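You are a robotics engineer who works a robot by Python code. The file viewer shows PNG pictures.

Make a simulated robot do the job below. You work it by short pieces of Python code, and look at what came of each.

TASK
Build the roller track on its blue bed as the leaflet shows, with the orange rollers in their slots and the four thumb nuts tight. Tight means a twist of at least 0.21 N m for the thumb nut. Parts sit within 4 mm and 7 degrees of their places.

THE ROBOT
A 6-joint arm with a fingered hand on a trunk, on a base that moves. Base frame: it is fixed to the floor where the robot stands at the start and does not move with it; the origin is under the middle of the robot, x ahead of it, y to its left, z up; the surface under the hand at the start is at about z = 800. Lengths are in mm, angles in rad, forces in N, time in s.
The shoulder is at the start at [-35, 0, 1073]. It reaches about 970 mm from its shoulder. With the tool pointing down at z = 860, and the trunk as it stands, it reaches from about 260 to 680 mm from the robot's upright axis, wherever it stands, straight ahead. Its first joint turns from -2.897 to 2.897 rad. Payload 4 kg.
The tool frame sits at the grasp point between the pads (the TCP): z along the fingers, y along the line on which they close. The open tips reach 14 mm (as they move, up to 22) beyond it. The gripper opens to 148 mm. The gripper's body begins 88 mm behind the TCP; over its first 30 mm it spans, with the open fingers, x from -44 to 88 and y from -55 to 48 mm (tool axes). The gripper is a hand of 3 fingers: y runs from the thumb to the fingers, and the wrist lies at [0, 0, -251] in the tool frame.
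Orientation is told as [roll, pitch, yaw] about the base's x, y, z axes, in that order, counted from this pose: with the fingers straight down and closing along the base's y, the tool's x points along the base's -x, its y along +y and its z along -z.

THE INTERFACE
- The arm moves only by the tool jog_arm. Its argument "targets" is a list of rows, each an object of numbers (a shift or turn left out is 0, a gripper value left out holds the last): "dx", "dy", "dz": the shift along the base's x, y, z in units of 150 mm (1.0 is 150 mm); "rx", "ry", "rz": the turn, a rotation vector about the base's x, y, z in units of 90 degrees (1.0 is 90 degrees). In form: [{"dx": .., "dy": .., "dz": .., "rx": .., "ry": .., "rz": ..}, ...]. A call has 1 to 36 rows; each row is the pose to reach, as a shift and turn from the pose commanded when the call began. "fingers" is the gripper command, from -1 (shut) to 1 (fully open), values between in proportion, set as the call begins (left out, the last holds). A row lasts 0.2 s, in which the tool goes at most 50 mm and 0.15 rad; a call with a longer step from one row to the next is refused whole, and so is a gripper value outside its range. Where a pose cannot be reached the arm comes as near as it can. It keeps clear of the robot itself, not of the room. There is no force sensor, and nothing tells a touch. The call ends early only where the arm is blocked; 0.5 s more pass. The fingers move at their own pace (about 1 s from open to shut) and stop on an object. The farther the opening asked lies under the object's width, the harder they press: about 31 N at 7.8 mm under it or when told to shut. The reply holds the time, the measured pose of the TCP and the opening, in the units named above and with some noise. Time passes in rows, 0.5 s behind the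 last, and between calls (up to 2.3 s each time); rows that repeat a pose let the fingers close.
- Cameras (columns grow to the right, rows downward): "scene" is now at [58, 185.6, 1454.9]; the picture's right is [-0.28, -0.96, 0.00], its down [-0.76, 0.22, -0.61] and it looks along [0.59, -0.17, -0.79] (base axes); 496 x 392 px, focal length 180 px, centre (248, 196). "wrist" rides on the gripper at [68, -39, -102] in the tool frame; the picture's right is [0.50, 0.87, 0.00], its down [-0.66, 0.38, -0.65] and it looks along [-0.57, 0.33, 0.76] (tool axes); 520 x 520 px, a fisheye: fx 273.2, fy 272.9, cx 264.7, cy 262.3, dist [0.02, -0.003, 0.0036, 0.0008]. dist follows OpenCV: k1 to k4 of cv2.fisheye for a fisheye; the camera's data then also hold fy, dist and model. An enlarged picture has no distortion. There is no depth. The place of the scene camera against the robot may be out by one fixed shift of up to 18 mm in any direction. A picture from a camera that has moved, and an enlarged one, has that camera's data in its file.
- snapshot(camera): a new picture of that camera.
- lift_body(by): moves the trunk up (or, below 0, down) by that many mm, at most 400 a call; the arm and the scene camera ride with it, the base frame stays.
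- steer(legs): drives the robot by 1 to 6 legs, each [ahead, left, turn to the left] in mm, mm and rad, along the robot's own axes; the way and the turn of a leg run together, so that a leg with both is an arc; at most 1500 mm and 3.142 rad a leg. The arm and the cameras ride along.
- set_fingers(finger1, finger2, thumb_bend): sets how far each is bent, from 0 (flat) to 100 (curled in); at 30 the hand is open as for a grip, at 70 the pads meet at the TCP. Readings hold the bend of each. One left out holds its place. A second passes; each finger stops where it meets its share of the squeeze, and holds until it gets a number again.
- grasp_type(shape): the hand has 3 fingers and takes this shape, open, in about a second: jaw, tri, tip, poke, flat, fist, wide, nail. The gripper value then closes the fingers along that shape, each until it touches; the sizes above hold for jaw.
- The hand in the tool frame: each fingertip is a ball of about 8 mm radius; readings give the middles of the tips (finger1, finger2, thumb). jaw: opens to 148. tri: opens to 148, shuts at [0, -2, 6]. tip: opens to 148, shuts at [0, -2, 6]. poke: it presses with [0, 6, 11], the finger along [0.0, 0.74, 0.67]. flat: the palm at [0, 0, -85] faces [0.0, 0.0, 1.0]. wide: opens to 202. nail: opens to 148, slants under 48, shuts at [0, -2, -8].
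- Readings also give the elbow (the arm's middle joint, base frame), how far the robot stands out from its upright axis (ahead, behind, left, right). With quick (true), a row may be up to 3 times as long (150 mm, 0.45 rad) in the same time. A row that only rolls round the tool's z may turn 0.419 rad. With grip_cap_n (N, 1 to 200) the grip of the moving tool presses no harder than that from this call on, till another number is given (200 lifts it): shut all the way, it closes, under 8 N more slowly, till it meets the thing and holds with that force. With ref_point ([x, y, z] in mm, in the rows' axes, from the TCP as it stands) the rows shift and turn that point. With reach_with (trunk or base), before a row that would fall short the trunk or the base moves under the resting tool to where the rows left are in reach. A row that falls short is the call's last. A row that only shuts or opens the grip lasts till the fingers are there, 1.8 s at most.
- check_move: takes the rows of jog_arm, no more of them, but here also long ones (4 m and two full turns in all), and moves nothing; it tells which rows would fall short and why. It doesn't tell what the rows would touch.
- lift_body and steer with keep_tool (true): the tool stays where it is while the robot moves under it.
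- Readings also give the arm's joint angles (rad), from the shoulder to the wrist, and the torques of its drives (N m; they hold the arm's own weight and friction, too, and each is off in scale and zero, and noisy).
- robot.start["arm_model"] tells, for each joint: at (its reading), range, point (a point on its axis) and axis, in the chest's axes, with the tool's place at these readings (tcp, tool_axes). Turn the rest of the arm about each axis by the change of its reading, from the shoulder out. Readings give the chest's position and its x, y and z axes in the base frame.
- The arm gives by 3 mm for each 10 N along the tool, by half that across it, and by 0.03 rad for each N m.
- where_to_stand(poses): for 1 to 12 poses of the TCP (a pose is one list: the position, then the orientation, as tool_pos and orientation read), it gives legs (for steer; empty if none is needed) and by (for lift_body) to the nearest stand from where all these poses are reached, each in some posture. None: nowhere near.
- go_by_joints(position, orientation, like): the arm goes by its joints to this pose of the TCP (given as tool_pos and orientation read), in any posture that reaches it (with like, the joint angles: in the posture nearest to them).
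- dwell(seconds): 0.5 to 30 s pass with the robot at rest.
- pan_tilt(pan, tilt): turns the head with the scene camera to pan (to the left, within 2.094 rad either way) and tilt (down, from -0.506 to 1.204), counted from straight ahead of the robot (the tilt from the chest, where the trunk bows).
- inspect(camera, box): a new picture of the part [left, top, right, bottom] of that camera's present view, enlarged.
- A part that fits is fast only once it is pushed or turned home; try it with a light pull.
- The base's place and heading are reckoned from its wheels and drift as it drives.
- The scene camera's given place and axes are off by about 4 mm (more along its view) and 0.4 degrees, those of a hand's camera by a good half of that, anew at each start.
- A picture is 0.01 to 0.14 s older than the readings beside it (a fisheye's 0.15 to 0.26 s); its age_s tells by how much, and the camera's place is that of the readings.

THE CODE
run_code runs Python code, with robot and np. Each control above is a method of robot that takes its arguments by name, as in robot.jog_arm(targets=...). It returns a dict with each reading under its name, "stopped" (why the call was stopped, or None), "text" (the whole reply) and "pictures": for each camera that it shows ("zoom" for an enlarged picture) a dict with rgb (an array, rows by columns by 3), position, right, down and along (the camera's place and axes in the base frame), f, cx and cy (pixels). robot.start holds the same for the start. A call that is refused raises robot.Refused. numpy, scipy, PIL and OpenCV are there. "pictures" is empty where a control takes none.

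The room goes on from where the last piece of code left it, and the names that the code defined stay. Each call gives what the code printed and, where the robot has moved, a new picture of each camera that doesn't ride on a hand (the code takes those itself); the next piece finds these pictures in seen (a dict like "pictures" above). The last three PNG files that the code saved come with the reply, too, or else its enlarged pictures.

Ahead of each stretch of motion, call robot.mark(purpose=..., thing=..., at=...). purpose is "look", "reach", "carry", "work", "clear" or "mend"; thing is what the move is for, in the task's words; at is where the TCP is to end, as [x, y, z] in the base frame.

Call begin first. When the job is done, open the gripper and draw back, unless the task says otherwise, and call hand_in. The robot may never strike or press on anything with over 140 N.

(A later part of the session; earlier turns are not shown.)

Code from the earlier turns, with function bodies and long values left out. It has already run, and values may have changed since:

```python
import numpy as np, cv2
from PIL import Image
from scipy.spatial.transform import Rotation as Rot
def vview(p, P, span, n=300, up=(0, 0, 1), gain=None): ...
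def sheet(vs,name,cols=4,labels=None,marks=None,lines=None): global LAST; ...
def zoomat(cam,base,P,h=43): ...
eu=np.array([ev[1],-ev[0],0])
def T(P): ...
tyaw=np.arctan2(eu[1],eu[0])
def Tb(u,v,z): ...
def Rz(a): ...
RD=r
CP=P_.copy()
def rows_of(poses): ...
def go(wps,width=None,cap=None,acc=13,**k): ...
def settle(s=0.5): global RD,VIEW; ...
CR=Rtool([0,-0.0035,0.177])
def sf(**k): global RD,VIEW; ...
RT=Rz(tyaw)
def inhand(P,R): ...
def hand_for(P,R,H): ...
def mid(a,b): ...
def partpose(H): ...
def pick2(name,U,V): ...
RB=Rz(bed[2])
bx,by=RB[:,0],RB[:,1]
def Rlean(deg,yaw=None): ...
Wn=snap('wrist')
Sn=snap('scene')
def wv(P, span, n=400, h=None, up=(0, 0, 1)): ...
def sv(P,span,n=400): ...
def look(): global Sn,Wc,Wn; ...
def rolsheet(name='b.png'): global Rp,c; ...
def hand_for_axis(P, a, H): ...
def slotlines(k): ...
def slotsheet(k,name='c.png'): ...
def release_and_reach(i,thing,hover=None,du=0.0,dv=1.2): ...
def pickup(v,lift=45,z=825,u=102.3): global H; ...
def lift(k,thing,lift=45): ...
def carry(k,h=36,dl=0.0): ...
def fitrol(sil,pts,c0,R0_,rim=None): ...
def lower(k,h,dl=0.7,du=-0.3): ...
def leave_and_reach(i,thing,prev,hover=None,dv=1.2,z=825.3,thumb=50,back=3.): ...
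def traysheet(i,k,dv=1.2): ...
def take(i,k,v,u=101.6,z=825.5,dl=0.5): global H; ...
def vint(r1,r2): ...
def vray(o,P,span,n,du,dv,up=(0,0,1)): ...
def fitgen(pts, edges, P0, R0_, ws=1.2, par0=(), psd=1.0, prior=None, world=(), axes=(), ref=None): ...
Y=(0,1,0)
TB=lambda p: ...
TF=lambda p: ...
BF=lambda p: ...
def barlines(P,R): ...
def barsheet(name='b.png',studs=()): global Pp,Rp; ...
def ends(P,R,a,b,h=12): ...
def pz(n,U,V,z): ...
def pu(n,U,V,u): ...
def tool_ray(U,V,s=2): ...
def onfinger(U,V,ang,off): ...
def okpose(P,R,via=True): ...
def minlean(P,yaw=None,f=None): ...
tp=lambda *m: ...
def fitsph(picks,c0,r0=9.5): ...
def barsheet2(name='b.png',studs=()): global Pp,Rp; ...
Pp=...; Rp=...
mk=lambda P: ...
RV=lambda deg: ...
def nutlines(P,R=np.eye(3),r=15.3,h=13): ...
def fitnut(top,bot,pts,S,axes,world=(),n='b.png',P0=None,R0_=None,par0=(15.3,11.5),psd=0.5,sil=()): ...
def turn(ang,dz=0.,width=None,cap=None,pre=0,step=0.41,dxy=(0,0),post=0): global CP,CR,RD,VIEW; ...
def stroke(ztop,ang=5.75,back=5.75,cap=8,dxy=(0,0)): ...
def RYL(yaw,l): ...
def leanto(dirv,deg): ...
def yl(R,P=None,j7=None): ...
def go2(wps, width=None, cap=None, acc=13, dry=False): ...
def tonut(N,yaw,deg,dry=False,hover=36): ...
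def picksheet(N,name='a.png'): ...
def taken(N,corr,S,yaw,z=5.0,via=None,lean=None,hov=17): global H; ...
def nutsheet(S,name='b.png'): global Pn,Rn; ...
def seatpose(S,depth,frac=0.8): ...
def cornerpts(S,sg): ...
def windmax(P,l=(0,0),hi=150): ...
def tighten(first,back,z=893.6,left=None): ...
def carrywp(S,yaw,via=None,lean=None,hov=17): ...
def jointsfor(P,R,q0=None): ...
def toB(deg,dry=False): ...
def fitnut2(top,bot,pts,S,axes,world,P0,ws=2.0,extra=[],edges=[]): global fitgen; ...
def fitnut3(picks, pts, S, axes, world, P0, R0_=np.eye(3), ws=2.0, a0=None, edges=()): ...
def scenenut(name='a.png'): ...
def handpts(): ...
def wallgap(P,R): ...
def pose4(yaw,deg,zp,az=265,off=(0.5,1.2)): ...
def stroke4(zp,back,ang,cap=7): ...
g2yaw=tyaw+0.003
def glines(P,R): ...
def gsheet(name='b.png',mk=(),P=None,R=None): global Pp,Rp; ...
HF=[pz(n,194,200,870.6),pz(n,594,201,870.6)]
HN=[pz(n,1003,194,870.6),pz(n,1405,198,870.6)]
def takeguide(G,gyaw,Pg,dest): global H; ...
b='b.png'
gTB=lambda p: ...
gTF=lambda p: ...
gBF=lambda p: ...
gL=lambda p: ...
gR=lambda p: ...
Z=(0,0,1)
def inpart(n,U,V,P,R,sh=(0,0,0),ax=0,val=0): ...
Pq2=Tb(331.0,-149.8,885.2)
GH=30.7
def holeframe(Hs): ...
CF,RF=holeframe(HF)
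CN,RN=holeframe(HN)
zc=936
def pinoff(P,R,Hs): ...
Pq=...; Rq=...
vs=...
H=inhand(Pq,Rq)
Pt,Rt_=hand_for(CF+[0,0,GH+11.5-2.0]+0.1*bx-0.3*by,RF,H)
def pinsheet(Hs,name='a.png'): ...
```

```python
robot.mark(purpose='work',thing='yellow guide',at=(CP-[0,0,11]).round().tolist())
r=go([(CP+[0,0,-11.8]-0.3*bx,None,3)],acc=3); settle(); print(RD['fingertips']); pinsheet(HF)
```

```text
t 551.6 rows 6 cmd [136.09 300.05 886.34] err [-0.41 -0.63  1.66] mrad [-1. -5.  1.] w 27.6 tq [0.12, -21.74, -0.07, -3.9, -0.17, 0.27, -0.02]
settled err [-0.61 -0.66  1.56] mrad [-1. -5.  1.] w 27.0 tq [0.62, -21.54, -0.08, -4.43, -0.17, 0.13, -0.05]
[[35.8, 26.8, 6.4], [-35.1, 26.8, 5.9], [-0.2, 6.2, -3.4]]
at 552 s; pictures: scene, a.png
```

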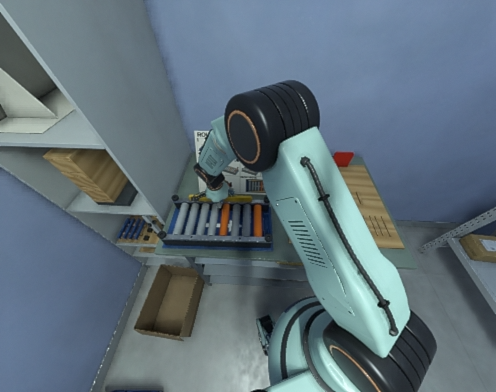

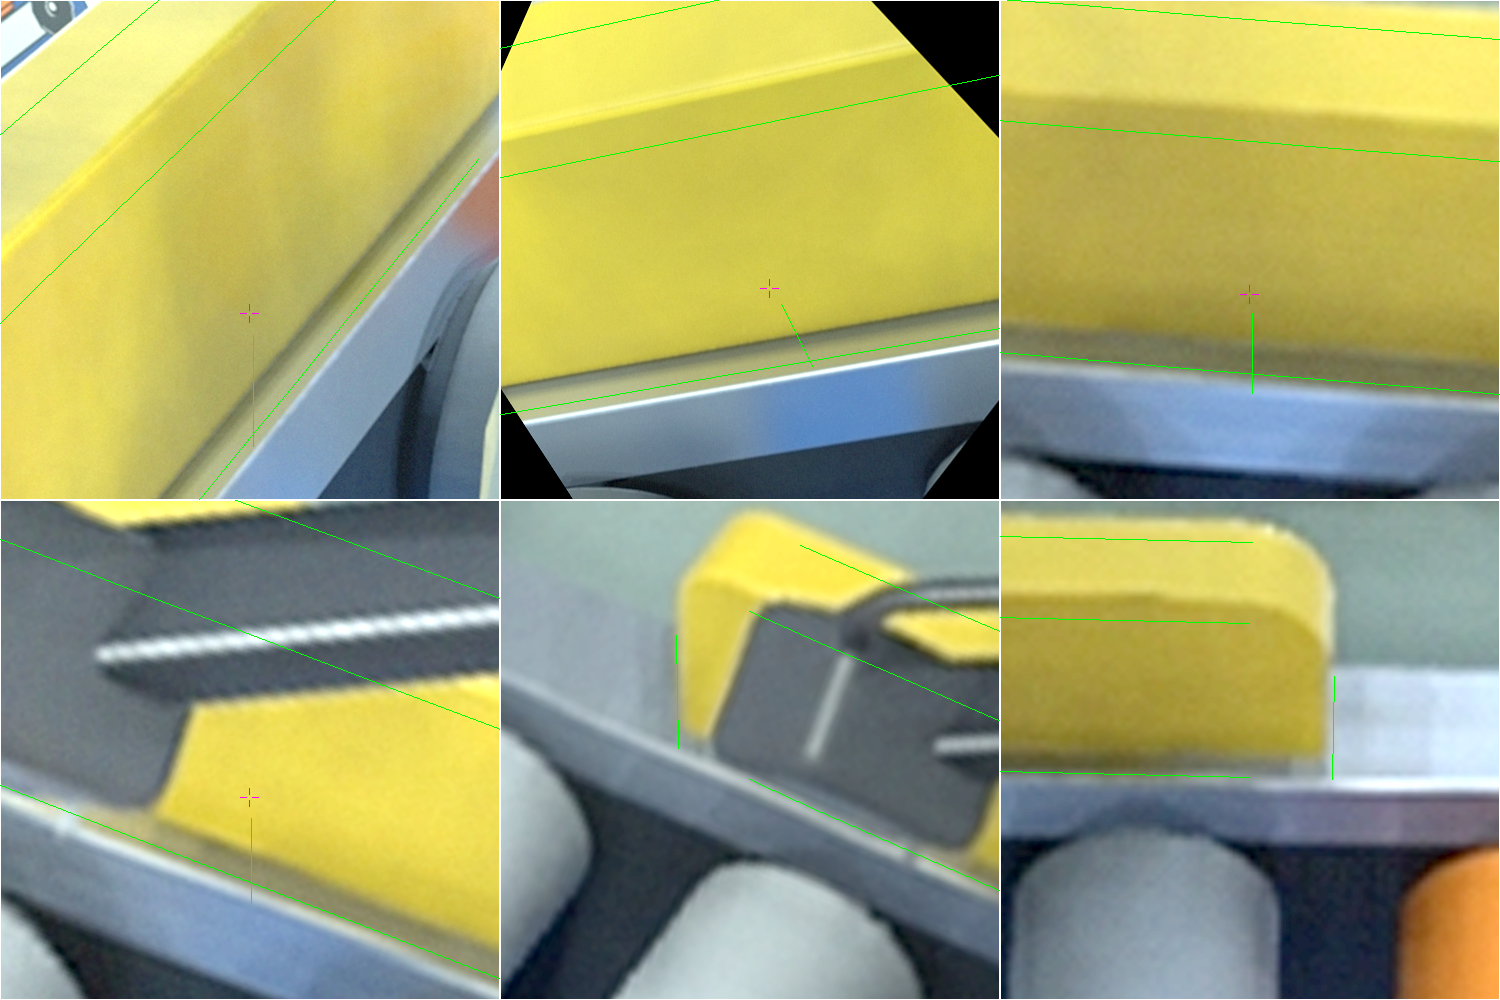

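```python
r=go([(CP+[0,0,-4.0],None,1.6)],acc=3); settle(); print(RD['fingertips']); pinsheet(HF)
```

```text
t 552.9 rows 4 cmd [136.09 300.05 882.34] err [-0.6  -0.15  5.46] mrad [-0. -9.  2.] w 27.2 tq [-1.12, -16.34, -0.27, -2.77, 0.17, 0.03, 0.04]
settled err [-0.91 -0.1   5.36] mrad [-0. -9.  2.] w 27.0 tq [-0.32, -17.33, -0.27, -3.2, 0.08, 0.0, -0.04]
[[35.8, 26.8, 6.4], [-35.1, 26.8, 5.9], [-0.3, 6.5, -3.0]]
at 553 s; pictures: scene, a.png
```

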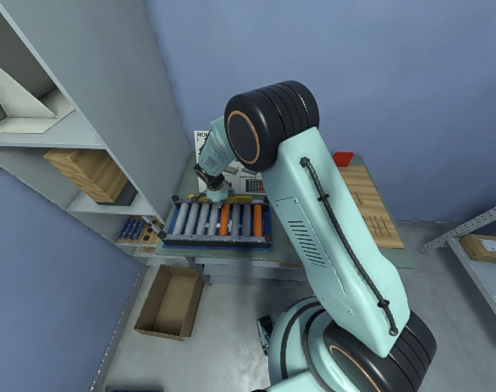

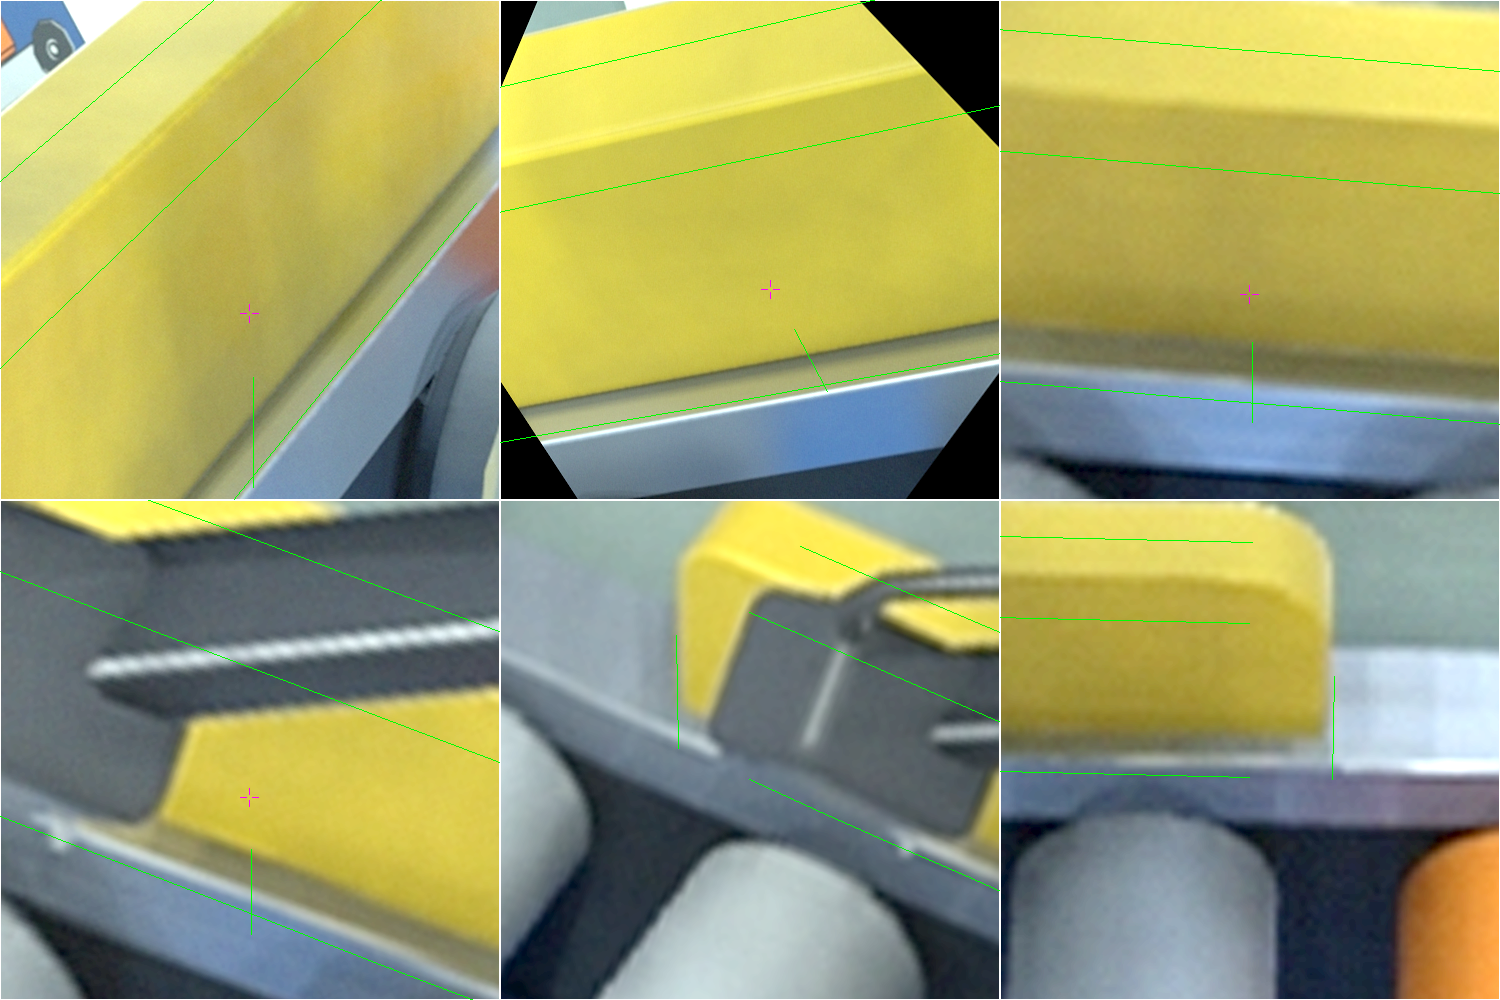

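```python
def lineinter(picks,shift={}):
    # intersect rays in the bed's (bx,z) plane, relative to the hole line
    A=[];B_=[]
    for n,U,V in picks:
        v,o,d=pick2(n,U,V); o=o+np.array(shift.get(v['src']['cam'],(0,0,0))); o2=np.array([(o-CF)@bx,o[2]]); d2=np.array([d@bx,d[2]]); print(v['src']['cam'],'x at z=870.6',round(o2[0]+d2[0]*(870.6-o2[1])/d2[1],2),'z at x=-5.9',round(o2[1]+d2[1]*(-5.9-o2[0])/d2[0],2),'slope',round(d2[0]/-d2[1],3))
a='a.png'
print('bottom edge'); lineinter([(a,1250,342),(a,250,859),(a,1250,737),(a,750,364),(a,300,364)])
print('bar edge'); lineinter([(a,1250,386),(a,250,897),(a,1250,765),(a,750,405),(a,350,364)])
print('top front'); lineinter([(a,1250,107),(a,1200,584),(a,750,107),(a,150,148)])
```

```text
bottom edge
scene x at z=870.6 -4.83 z at x=-5.9 872.06 slope 0.73
scene x at z=870.6 -5.64 z at x=-5.9 870.96 slope 0.729
scene x at z=870.6 -4.9 z at x=-5.9 871.97 slope 0.73
wrist x at z=870.6 -6.75 z at x=-5.9 869.26 slope 0.639
wrist x at z=870.6 -6.92 z at x=-5.9 869.0 slope 0.637
bar edge
scene x at z=870.6 -9.17 z at x=-5.9 866.08 slope 0.723
scene x at z=870.6 -9.14 z at x=-5.9 866.13 slope 0.724
scene x at z=870.6 -9.05 z at x=-5.9 866.25 slope 0.724
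wrist x at z=870.6 -10.54 z at x=-5.9 862.91 slope 0.603
wrist x at z=870.6 -10.48 z at x=-5.9 863.02 slope 0.604
top front
scene x at z=870.6 18.83 z at x=-5.9 902.86 slope 0.767
scene x at z=870.6 18.04 z at x=-5.9 901.88 slope 0.765
wrist x at z=870.6 20.3 z at x=-5.9 899.95 slope 0.893
wrist x at z=870.6 20.51 z at x=-5.9 900.12 slope 0.895
at 553 s; pictures: none, as the robot has not moved
```

```python
robot.mark(purpose='clear',thing='yellow guide',at=(CP+[0,0,55]).round().tolist())
go([(CP+[0,0,5.2],None,3)],acc=5); sf(finger1=44,finger2=44,thumb_bend=71)
G2=Tb(371.5,-150.6,845.7); Rg=Rlean(10,g2yaw); Pg=Tb(371.5-13.0,-150.6,839.0)
robot.mark(purpose='reach',thing='yellow guide',at=Pg.round().tolist())
r=go([(CP+[0,0,22]+1.0*eu,None,14,6),(np.r_[CP[:2],940],None,25,22),(Tb(185,-80,938),None,47,80),(np.r_[Pg[:2]-8*eu[:2],915],Rg,42,25),(Pg+[0,0,36]-1*eu,None,22)]); settle(); print(RD['fingertips'])
gsheet(P=G2,R=Rz(g2yaw))
v=sv(CF,420,900); sheet([v],'c.png',cols=1,lines=[glines(CF+[0,0,GH+1.1],RF)])
```

```text
t 554.2 rows 3 cmd [136.09 300.05 887.54] err [0.47 0.13 1.46] mrad [ 2. -2.  2.] w 27.3 tq [-1.26, -23.45, -0.13, -4.99, -0.05, 0.03, -0.03]
t 555.5 None [[48.4, 28.8, 5.7], [-49.1, 29.2, 5.5], [-0.7, -6.0, 5.2]] [43.0, 44.0, 71.0] 45.2
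t 559.7 rows 19 cmd [ 357.5 -150.6  875. ] err [ 0.87 -0.64  0.7 ] mrad [-1.  1.  5.] w 45.1 tq [1.62, -28.24, -0.23, -6.48, 0.07, -0.06, -0.05]
settled err [ 0.79 -0.75  0.9 ] mrad [-1. -0.  5.] w 45.1 tq [1.44, -27.97, -0.13, -5.95, 0.02, 0.06, 0.03]
[[48.7, 28.1, 5.6], [-49.1, 27.9, 5.8], [-0.7, -6.0, 5.2]]
at 560 s; pictures: scene, b.png, c.png
```

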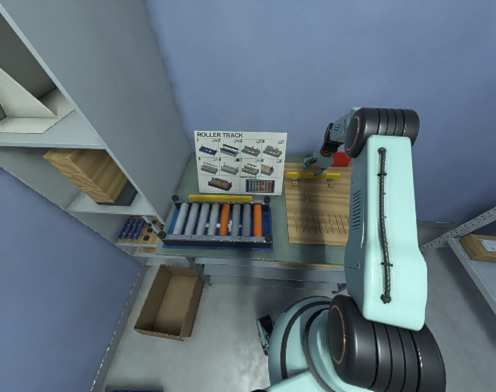

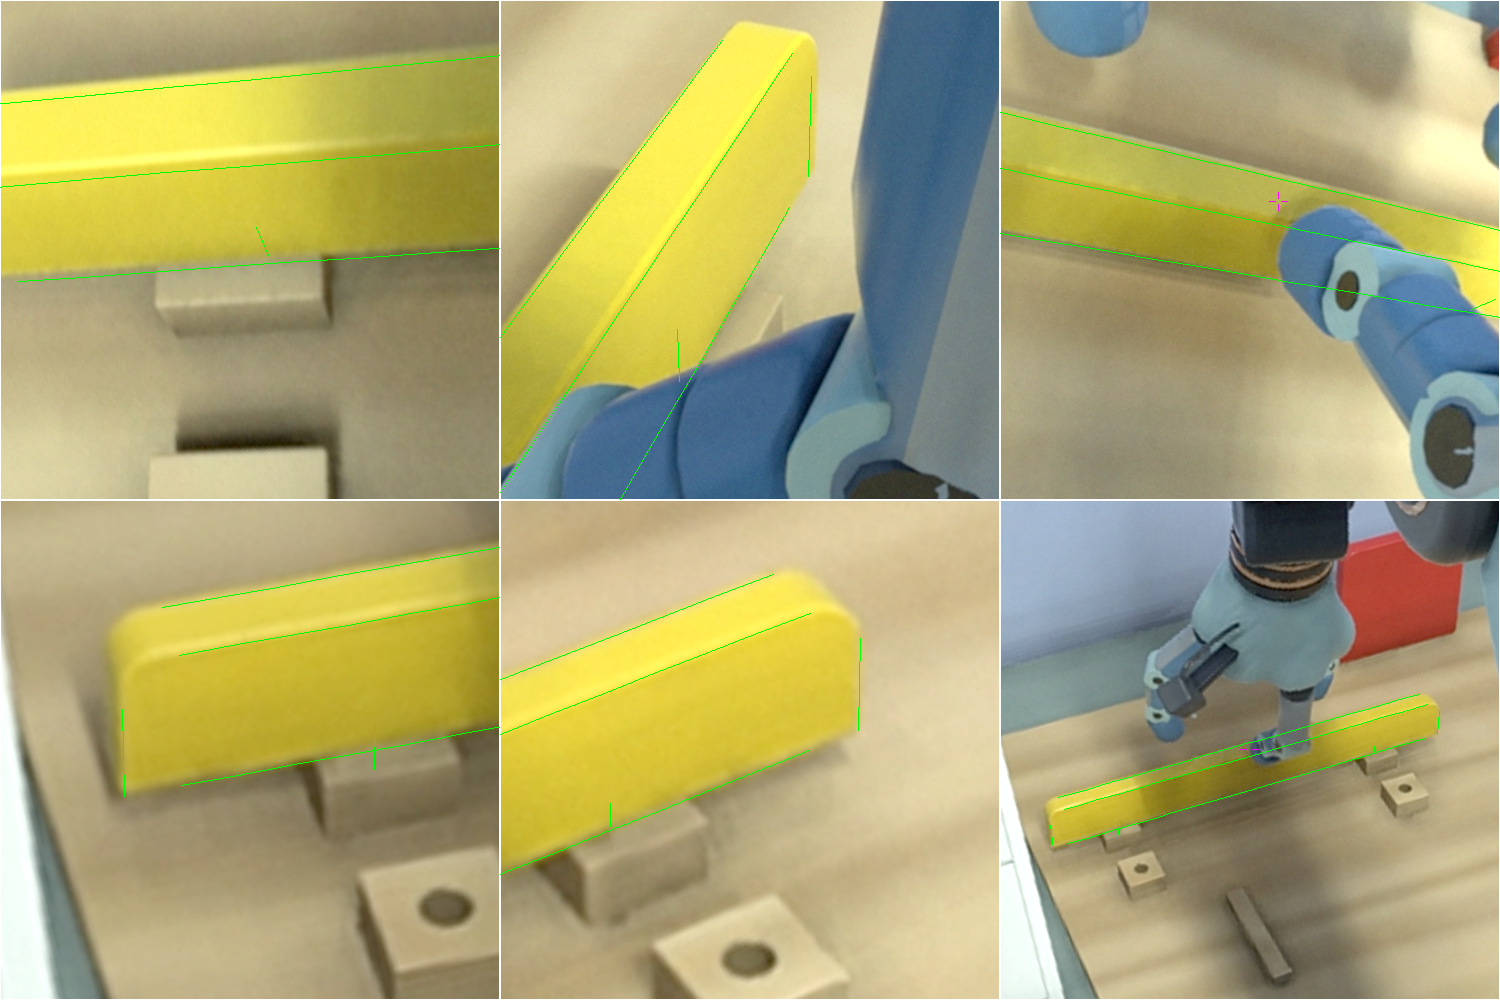

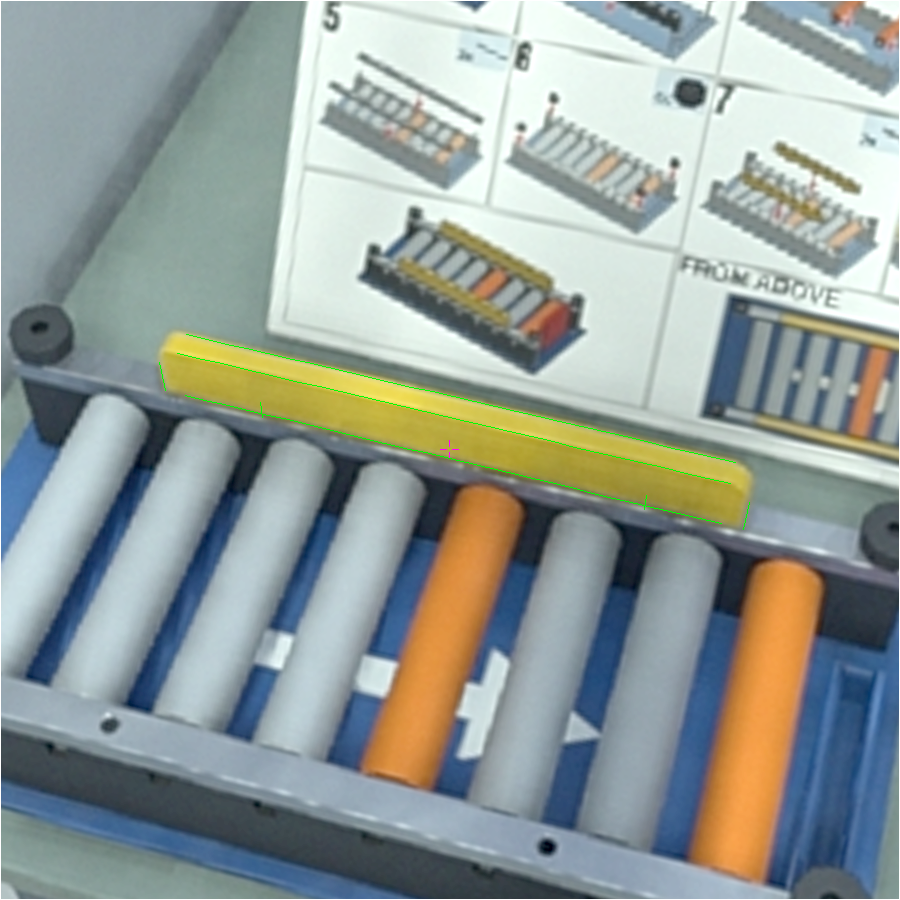

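```python
HG1=H
Pg=Tb(359.5,-150.6,838.5)
r=go([(Pg+[0,0,18]-0.7*eu,None,14,5),(Pg,None,8)],cap=24,acc=9); print(r['fingertips'])
sf(finger1=55,finger2=55,thumb_bend=82); print(RD['joint torques'])
H=HG1; Pt,Rt_=hand_for(CN+[0,0,GH+11.5+12],RN,H); zc=945
robot.mark(purpose='carry',thing='yellow guide',at=hand_for(CN+[0,0,GH],RN,H)[0].round().tolist())
r=go([(CP+[0,0,14],None,4.5,3),(CP+[0,0,45],None,12,12),(Tb(320,-140,zc-10),None,30,35),(Tb(170,-70,zc),None,42,70),(Tb(70,190,zc),Rt_,44,90),(np.r_[Pt[:2],zc],Rt_,40,18),(Pt,None,12)],acc=8); settle(); print(RD['fingertips'])
gsheet(mk=HN)
```

```text
t 561.7 rows 5 cmd [ 359.5 -150.6  838.5] err [-1.29 -2.08  0.1 ] mrad [-1. -0.  5.] w 45.1 tq [1.13, -27.81, -0.21, -6.0, 0.04, -0.05, 0.05]
[[48.7, 28.1, 5.6], [-49.1, 27.9, 5.8], [-0.7, -6.0, 5.2]]
t 562.7 None [[36.8, 25.7, 5.9], [-36.4, 25.2, 6.8], [-0.5, 3.2, -0.5]] [50.0, 50.0, 79.0] 28.6
[0.81, -29.84, -0.3, -7.68, 0.16, -0.63, 0.02]
t 568.6 rows 28 cmd [-43.17 294.54 912.14] err [ 0.22 -1.15 -0.04] mrad [-2.  2.  2.] w 27.6 tq [-0.92, -19.46, -0.08, -3.84, -0.1, 0.02, 0.0]
settled err [ 0.14 -1.26  0.06] mrad [-2.  2.  2.] w 27.6 tq [-1.58, -18.64, 0.01, -4.22, -0.06, 0.17, 0.01]
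[[35.3, 25.1, 6.3], [-35.7, 26.6, 6.6], [-0.4, 4.1, -1.4]]
at 569 s; pictures: scene, b.png
```

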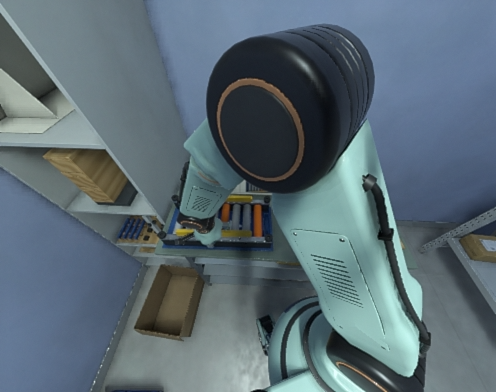

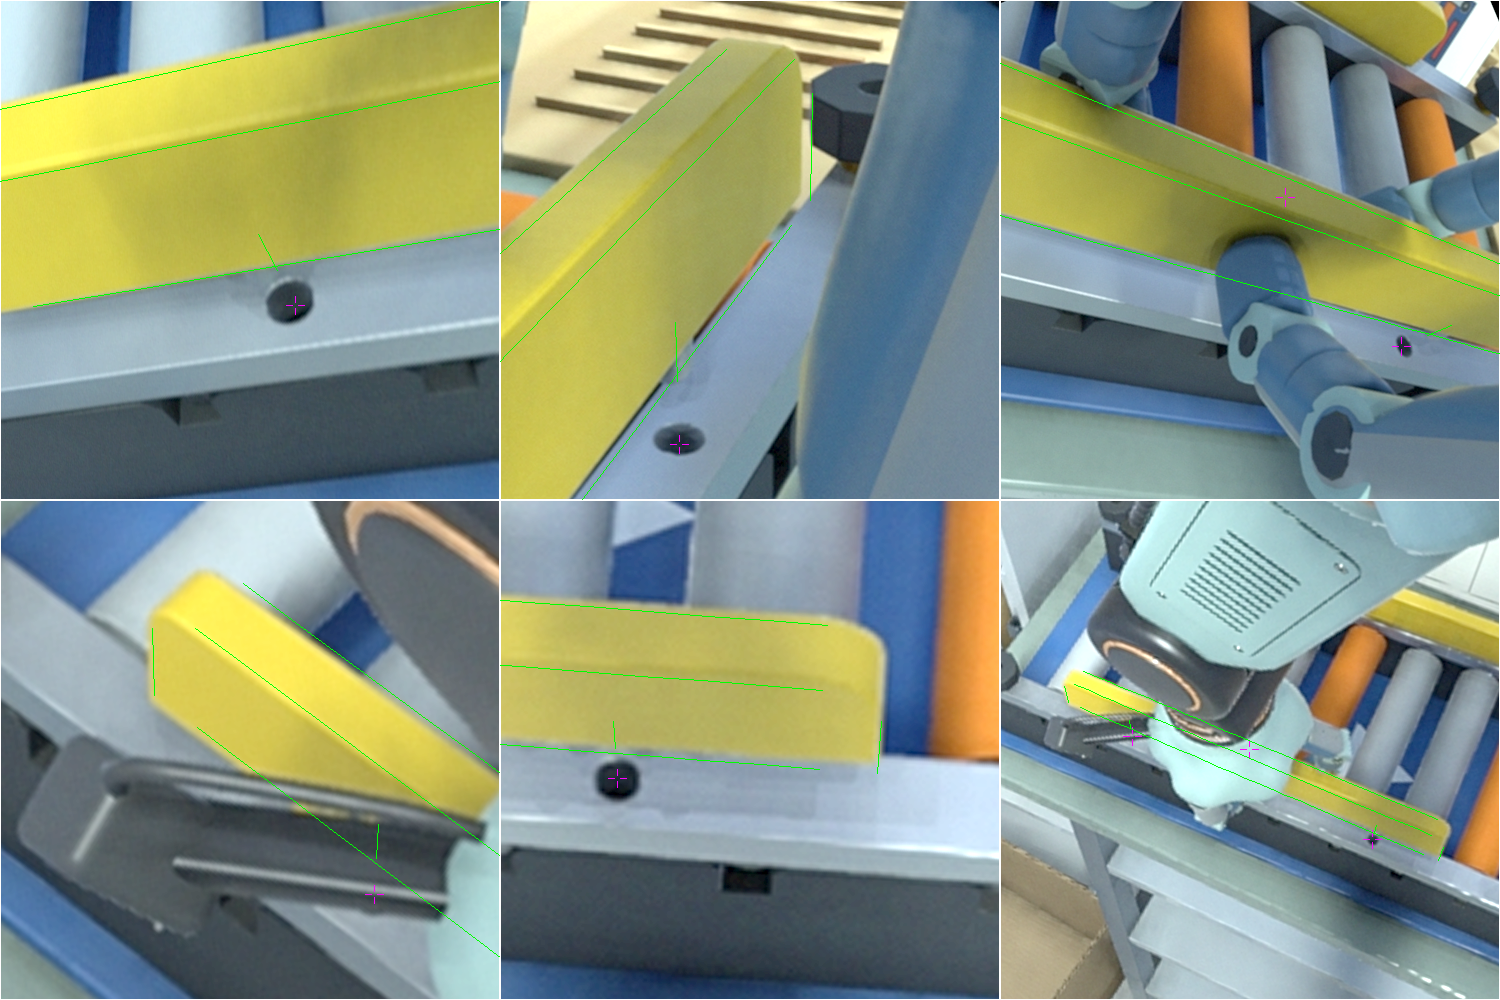

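```python
Pq,Rq=fitgen([(b,801,195,gR),(b,153,702,gL),(b,877,764,gR)],
 [(b,5,100,gTB,Y),(b,440,6,gTB,Y),(b,5,175,gTF,Y),(b,495,69,gTF,Y),(b,5,310,gBF,Y),(b,495,226,gBF,Y),(b,505,226,gTB,Y),(b,700,51,gTB,Y),(b,505,337,gTF,Y),(b,750,76,gTF,Y),(b,570,492,gBF,Y),(b,801,100,gR,Z),(b,1495,248,gTB,Y),(b,1005,215,gBF,Y),(b,1495,347,gBF,Y),(b,150,630,gL,Z),(b,240,766,gBF,Y),(b,260,602,gTB,Y),(b,490,768,gTB,Y),(b,505,596,gTB,Y),(b,820,617,gTB,Y),(b,505,661,gTF,Y),(b,800,680,gTF,Y),(b,505,742,gBF,Y)],
 Pp,Rp,par0=[11.8,30.75,140],psd=0.1,world=[(b,289,300,HN[0]),(b,679,439,HN[1]),(b,1404,346,HN[1])])
pinoff(Pq,Rq,HN)
```

```text
pose [-26.75 296.86 924.25] turn mrad [-4.  9.  6.] wrist shift [-0.58 -0.48 -2.27] [-1.5 -3.3  0.5] par [ 11.88  30.83 139.94] sd [0.26 0.29 0.39] [3. 6. 2.]
res [0.5, 0.2, 0.3, 0.4, 0.2, 0.1, 0.3, 0.1, 0.1, 0.1, 0.2, 0.5, 0.6, 0.3, 0.1, 1.6, 0.3, 0.1, 0.0, 0.1, 0.0, 0.1, 0.2, 0.1, 0.3, 0.2, 0.3, 0.2, 0.3, 0.4]
pin 1 [-0.41  0.1  11.07]
pin -1 [ 1.03  0.17 11.84]
at 569 s; pictures: none, as the robot has not moved
```

```python
H=inhand(Pq,Rq)
Pt,Rt_=hand_for(CN+[0,0,GH+11.5-2.5]-0.2*bx-0.3*by,RN,H)
r=go([(Pt+[0,0,5],Rt_,4,1),(Pt,None,2.5)],acc=4); settle(); print(RD['fingertips']); pinsheet(HN)
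```

```text
t 570.6 rows 6 cmd [-43.94 294.08 898.04] err [ 0.8  -0.72  0.16] mrad [-3.  3.  2.] w 27.5 tq [-0.95, -19.48, 0.2, -3.3, -0.17, 0.05, 0.03]
settled err [ 0.71 -0.84  0.16] mrad [-3.  3.  2.] w 27.3 tq [-1.52, -18.19, -0.69, -4.38, -0.08, 0.15, -0.07]
[[35.7, 25.8, 5.1], [-35.1, 27.2, 5.6], [-0.7, 5.5, -1.6]]
at 571 s; pictures: scene, a.png
```

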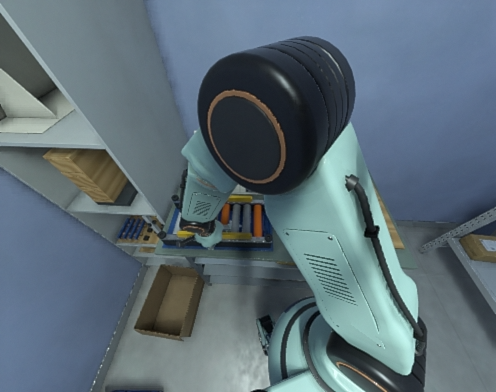

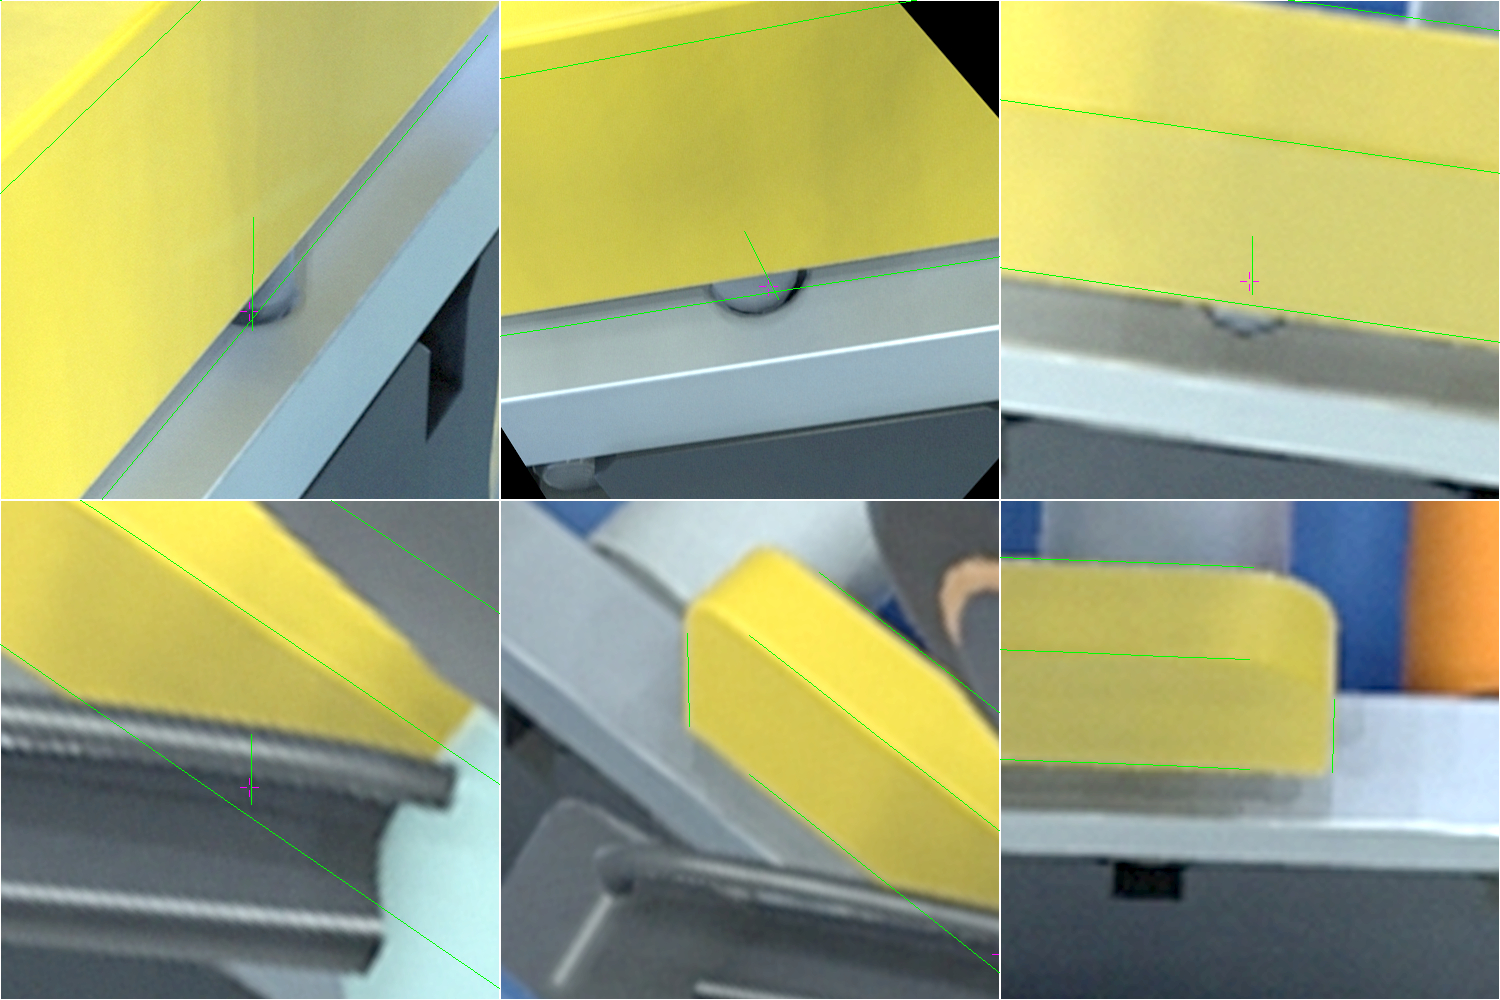

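```python
robot.mark(purpose='work',thing='yellow guide',at=(CP-[0,0,10]).round().tolist())
C0=CP+0.4*bx
r=go([(C0+[0,0,-12.5],None,3,0),(C0+[0,0,-9.0],None,2)],acc=3); settle(); print(RD['fingertips']); pinsheet(HN)
```

```text
t 572.8 rows 8 cmd [-43.54 294.09 889.04] err [-0.83  0.48  0.46] mrad [-6.  1. -1.] w 27.3 tq [-0.89, -17.51, -0.68, -3.76, 0.07, -0.01, -0.03]
settled err [-0.83  0.48  0.56] mrad [-7.  3.  0.] w 27.3 tq [-1.41, -18.32, -0.6, -3.36, 0.02, 0.07, -0.11]
[[35.7, 25.8, 5.1], [-35.1, 27.2, 5.6], [-0.7, 5.5, -1.6]]
at 573 s; pictures: scene, a.png
```

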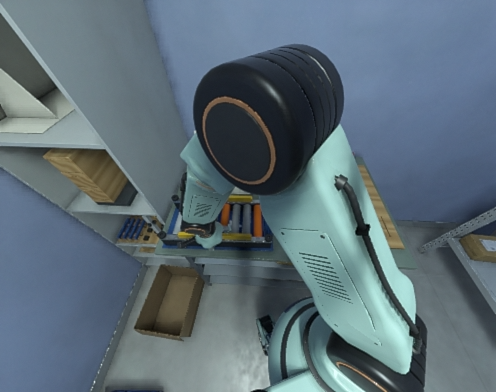

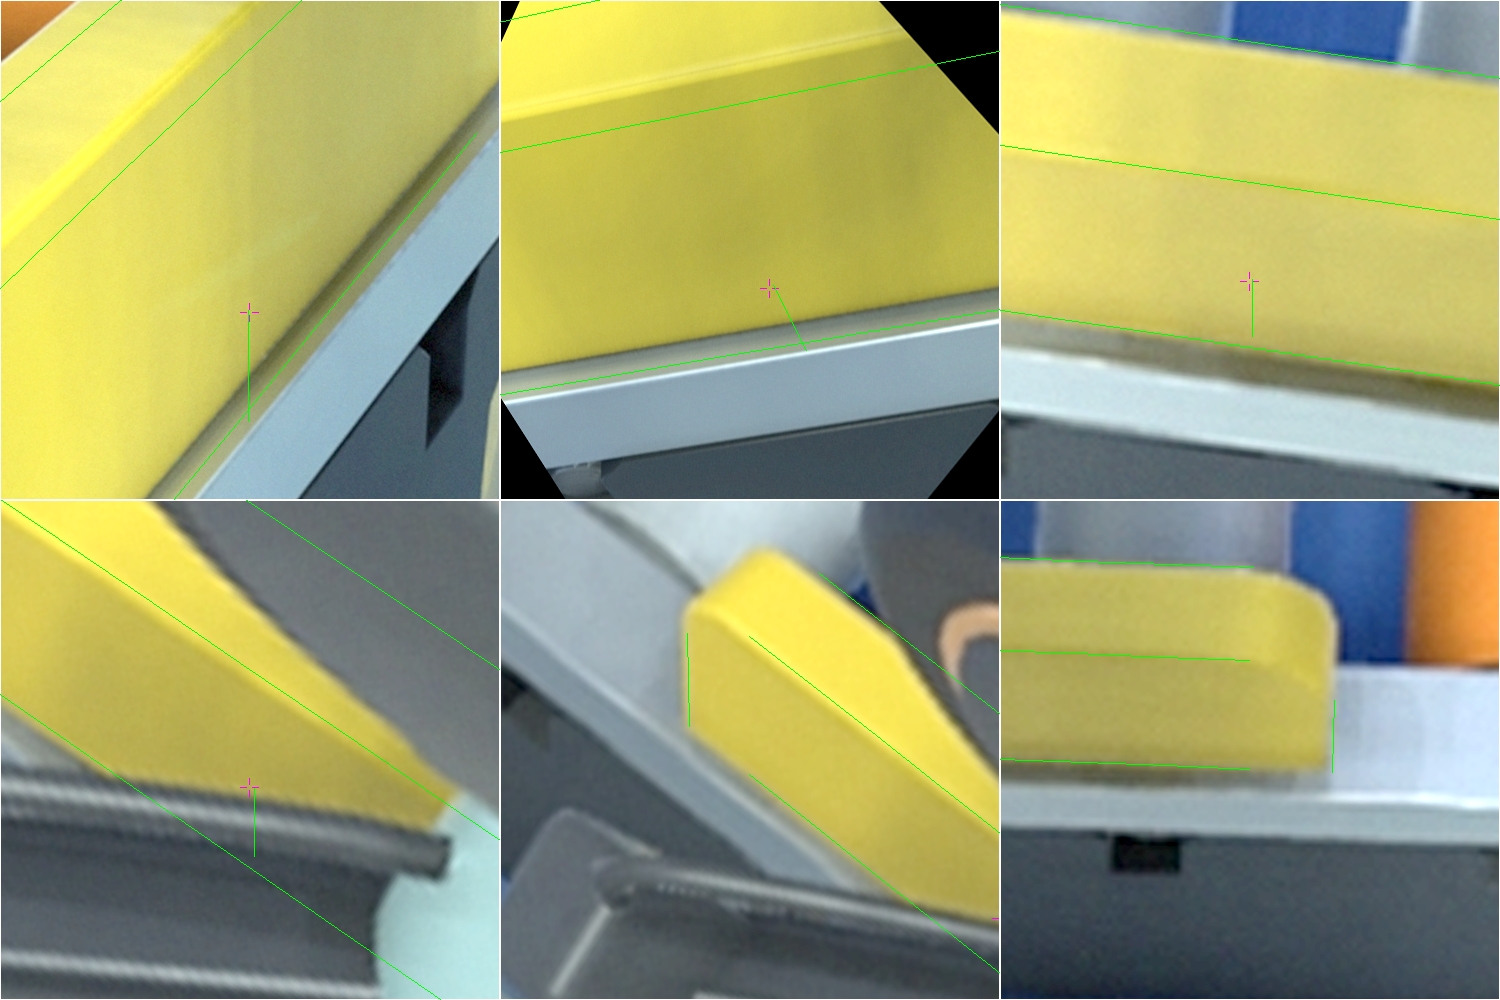

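```python
PL=Tb(485.0,-318.5,902.3)
def platepose(al,dz=0.,du=0.):
    R=Rlean(al); e=13.2*R[:,1]-3*R[:,2]; return Tb(491+du,-318.5,902.3+dz)-e,R
for al in np.arange(25,34,0.5):
    P,R=platepose(al,-1,1.5); Ph,_=platepose(al,38,-4)
    t=robot.check_move(targets=rows_of([(CP+[0,0,70],CR),(Ph,R),(P,R)]))['text']
    if t.startswith('every'): break
print(al,T(P)); AL=al+0.3
Pg,Rg=platepose(AL); Ph,_=platepose(AL,36,-3)
robot.mark(purpose='clear',thing='yellow guide',at=(CP+[0,0,55]).round().tolist())
sf(finger1=44,finger2=44,thumb_bend=71)
robot.mark(purpose='reach',thing='red plate',at=Pg.round().tolist())
r=go([(CP+[0,0,22]+1.0*eu,None,14,6),(np.r_[CP[:2],945],None,25,22),(Tb(90,100,950),None,47,80),(Tb(200,-130,952),Rlean(14),47,80),(np.r_[Ph[:2]-25*eu[:2],952],Rg,45,25),(Ph,None,16)])
sf(finger1=52,finger2=52,thumb_bend=65); print(RD['joint angles'])
PW,PH,PT=49.85,100.,12.
def plines(P,R):
    L=[[P+R@np.array([x,y,0]) for y in np.linspace(-38,38,9)] for x in(6,-6)]+[[P+R@np.array([-6,y,-PH]) for y in np.linspace(-47,47,9)]]
    return L+[[P+R@np.array([x,s*PW,z]) for z in np.linspace(-12,-PH+3,9)] for s in(1,-1) for x in(-6,6)]
def psheet(P,R,name='b.png',mk=(),extra=[]):
    look(); mp=lambda *m: P+R@np.array(m,float)
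    vs=[wv(mp(0,25,-10),90,500),wv(mp(-6,0,-75),120,500),sv(mp(0,0,-45),170,500)]
    fr=lambda v,L:[m for m in L if (m-v['position'])@v['along']>20]
    sheet(vs,name,cols=3,marks=[fr(v,list(mk)+[mp(0,0,0)]) for v in vs],lines=[[l_ for l_ in (fr(v,L) for L in plines(P,R)+extra) if len(l_)>1] for v in vs])
psheet(PL,RT)
SK=mid(2,3).copy(); SK[2]=820
vs=[vview(zoomat('scene',Sn,SK,41),SK,170,800,up=eu),sv(mid(1,3),560,800)]
sheet(vs,'a.png',cols=2)
```

```text
29.5 [ 482.49 -318.5   892.19]
t 574.4 None [[48.9, 28.4, 5.7], [-48.9, 28.9, 5.4], [0.2, -7.7, 5.7]] [44.0, 43.0, 71.0] 45.2
t 579.8 rows 25 cmd [ 478.04 -318.5   929.14] err [-1.91 -1.43 -1.54] mrad [0. 6. 6.] w 45.0 tq [1.99, -30.89, 0.02, -7.04, 0.26, -0.29, 0.14]
t 580.6 None [[36.5, 21.6, 5.8], [-35.5, 20.3, 6.0], [0.5, -16.3, 6.7]] [52.0, 52.0, 65.0] 37.1
[0.726, 1.278, 0.0, 0.447, 0.325, 0.874, -0.515]
at 581 s; pictures: scene, b.png, a.png
```

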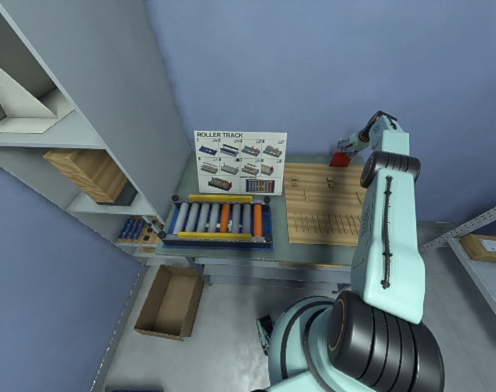

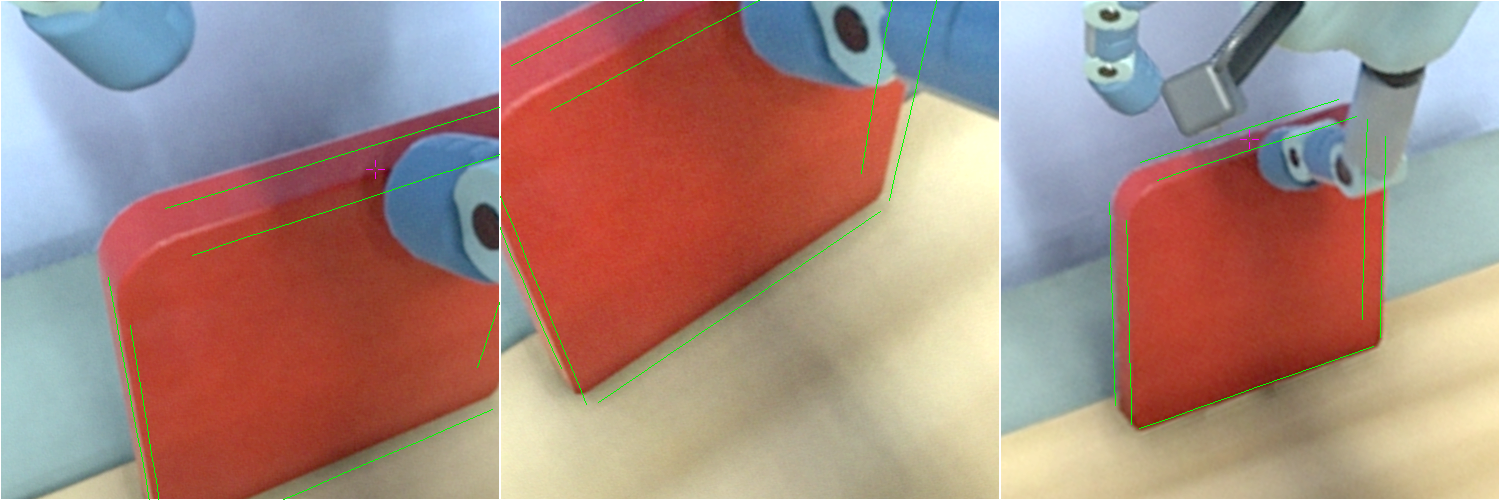

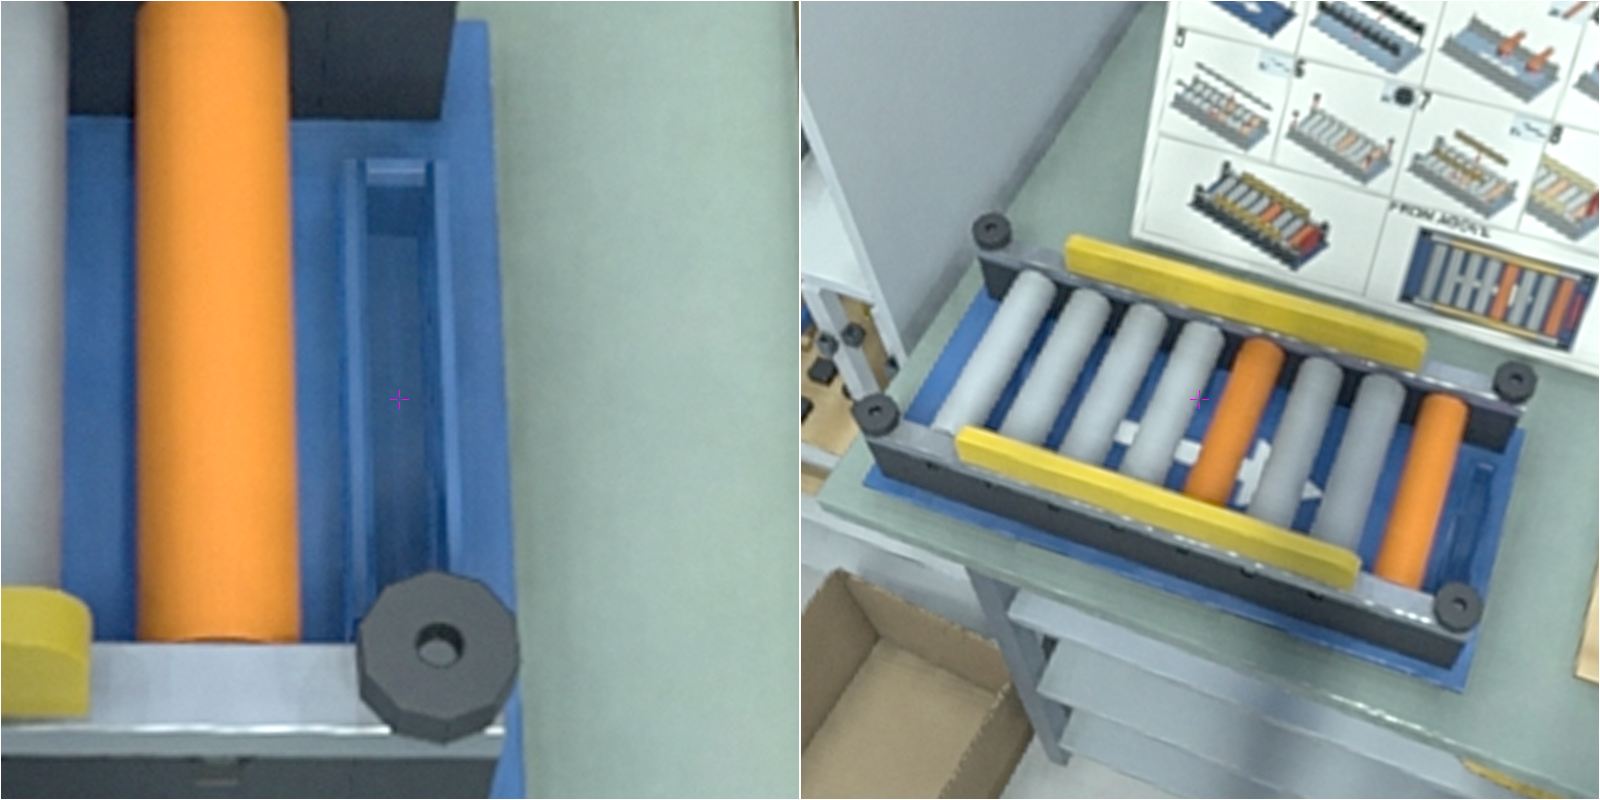

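```python
pTB=(6,0,0); pTF=(-6,0,0); pBF=(-6,0,-PH); pLF=(-6,PW,0); pLB=(6,PW,0); pRF=(-6,-PW,0)
Pq,Rq=fitgen([],[(b,160,192,pTB,Y),(b,495,93,pTB,Y),(b,190,236,pTF,Y),(b,380,174,pTF,Y),(b,260,494,pBF,Y),(b,490,396,pBF,Y),(b,590,389,pBF,Y),(b,870,203,pBF,Y),(b,119,300,pLF,Z),(b,150,480,pLF,Z),(b,100,260,pLB,Z),(b,140,470,pLB,Z),(b,886,180,pRF,Z),(b,902,100,pRF,Z),
 (b,1170,161,pTB,Y),(b,1240,137,pTB,Y),(b,1165,181,pTF,Y),(b,1250,152,pTF,Y),(b,1145,428,pBF,Y),(b,1375,348,pBF,Y),(b,1126,230,pLF,Z),(b,1131,400,pLF,Z),(b,1112,220,pLB,Z),(b,1117,390,pLB,Z),(b,1385,220,pRF,Z),(b,1382,330,pRF,Z)],PL,RT,ws=2.0,ref=RT,prior=lambda P,R:[(P[2]-902.3)/0.3,R[2,0]/0.001,R[2,1]/0.001])
```

```text
pose [ 483.68 -318.24  902.12] turn mrad [-0. -1. -5.] wrist shift [-3.39  0.15 -1.27] [ 2.5  5.5 -0.1] par [] sd [0.4  0.36 0.31] [1. 1. 4.]
res [0.1, 0.1, 0.1, 0.2, 0.2, 0.0, 0.2, 0.2, 0.0, 0.2, 0.1, 0.0, 0.4, 0.1, 1.7, 1.1, 0.1, 0.5, 0.5, 0.3, 0.5, 0.3, 0.4, 0.4, 0.0, 0.0]
at 581 s; pictures: none, as the robot has not moved
```

```python
Pg,Rg=platepose(AL,1.2,1.6)
r=go([(Pg+[0,0,24],None,7,4),(Pg,None,6)],cap=22,acc=6); settle(); print(RD['fingertips'],RD['joint angles'])
psheet(PL-1.0*eu,RT)
Image.fromarray(Wn['rgb']).resize((1040,1040),Image.BICUBIC).save('w.png')
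```

```text
t 582.5 rows 7 cmd [ 482.64 -318.5   894.34] err [-1.22 -0.32 -0.84] mrad [1. 2. 5.] w 37.1 tq [1.79, -30.78, 0.4, -7.27, 0.25, -0.41, 0.07]
settled err [-1.45 -0.16 -0.64] mrad [1. 2. 5.] w 37.1 tq [2.33, -30.89, 0.24, -6.73, 0.27, -0.35, -0.01]
[[36.5, 21.6, 5.8], [-35.5, 20.3, 6.0], [0.6, -16.7, 5.5]] [0.721, 1.424, 0.0, 0.244, 0.309, 0.922, -0.487]
at 583 s; pictures: scene, b.png, w.png
```

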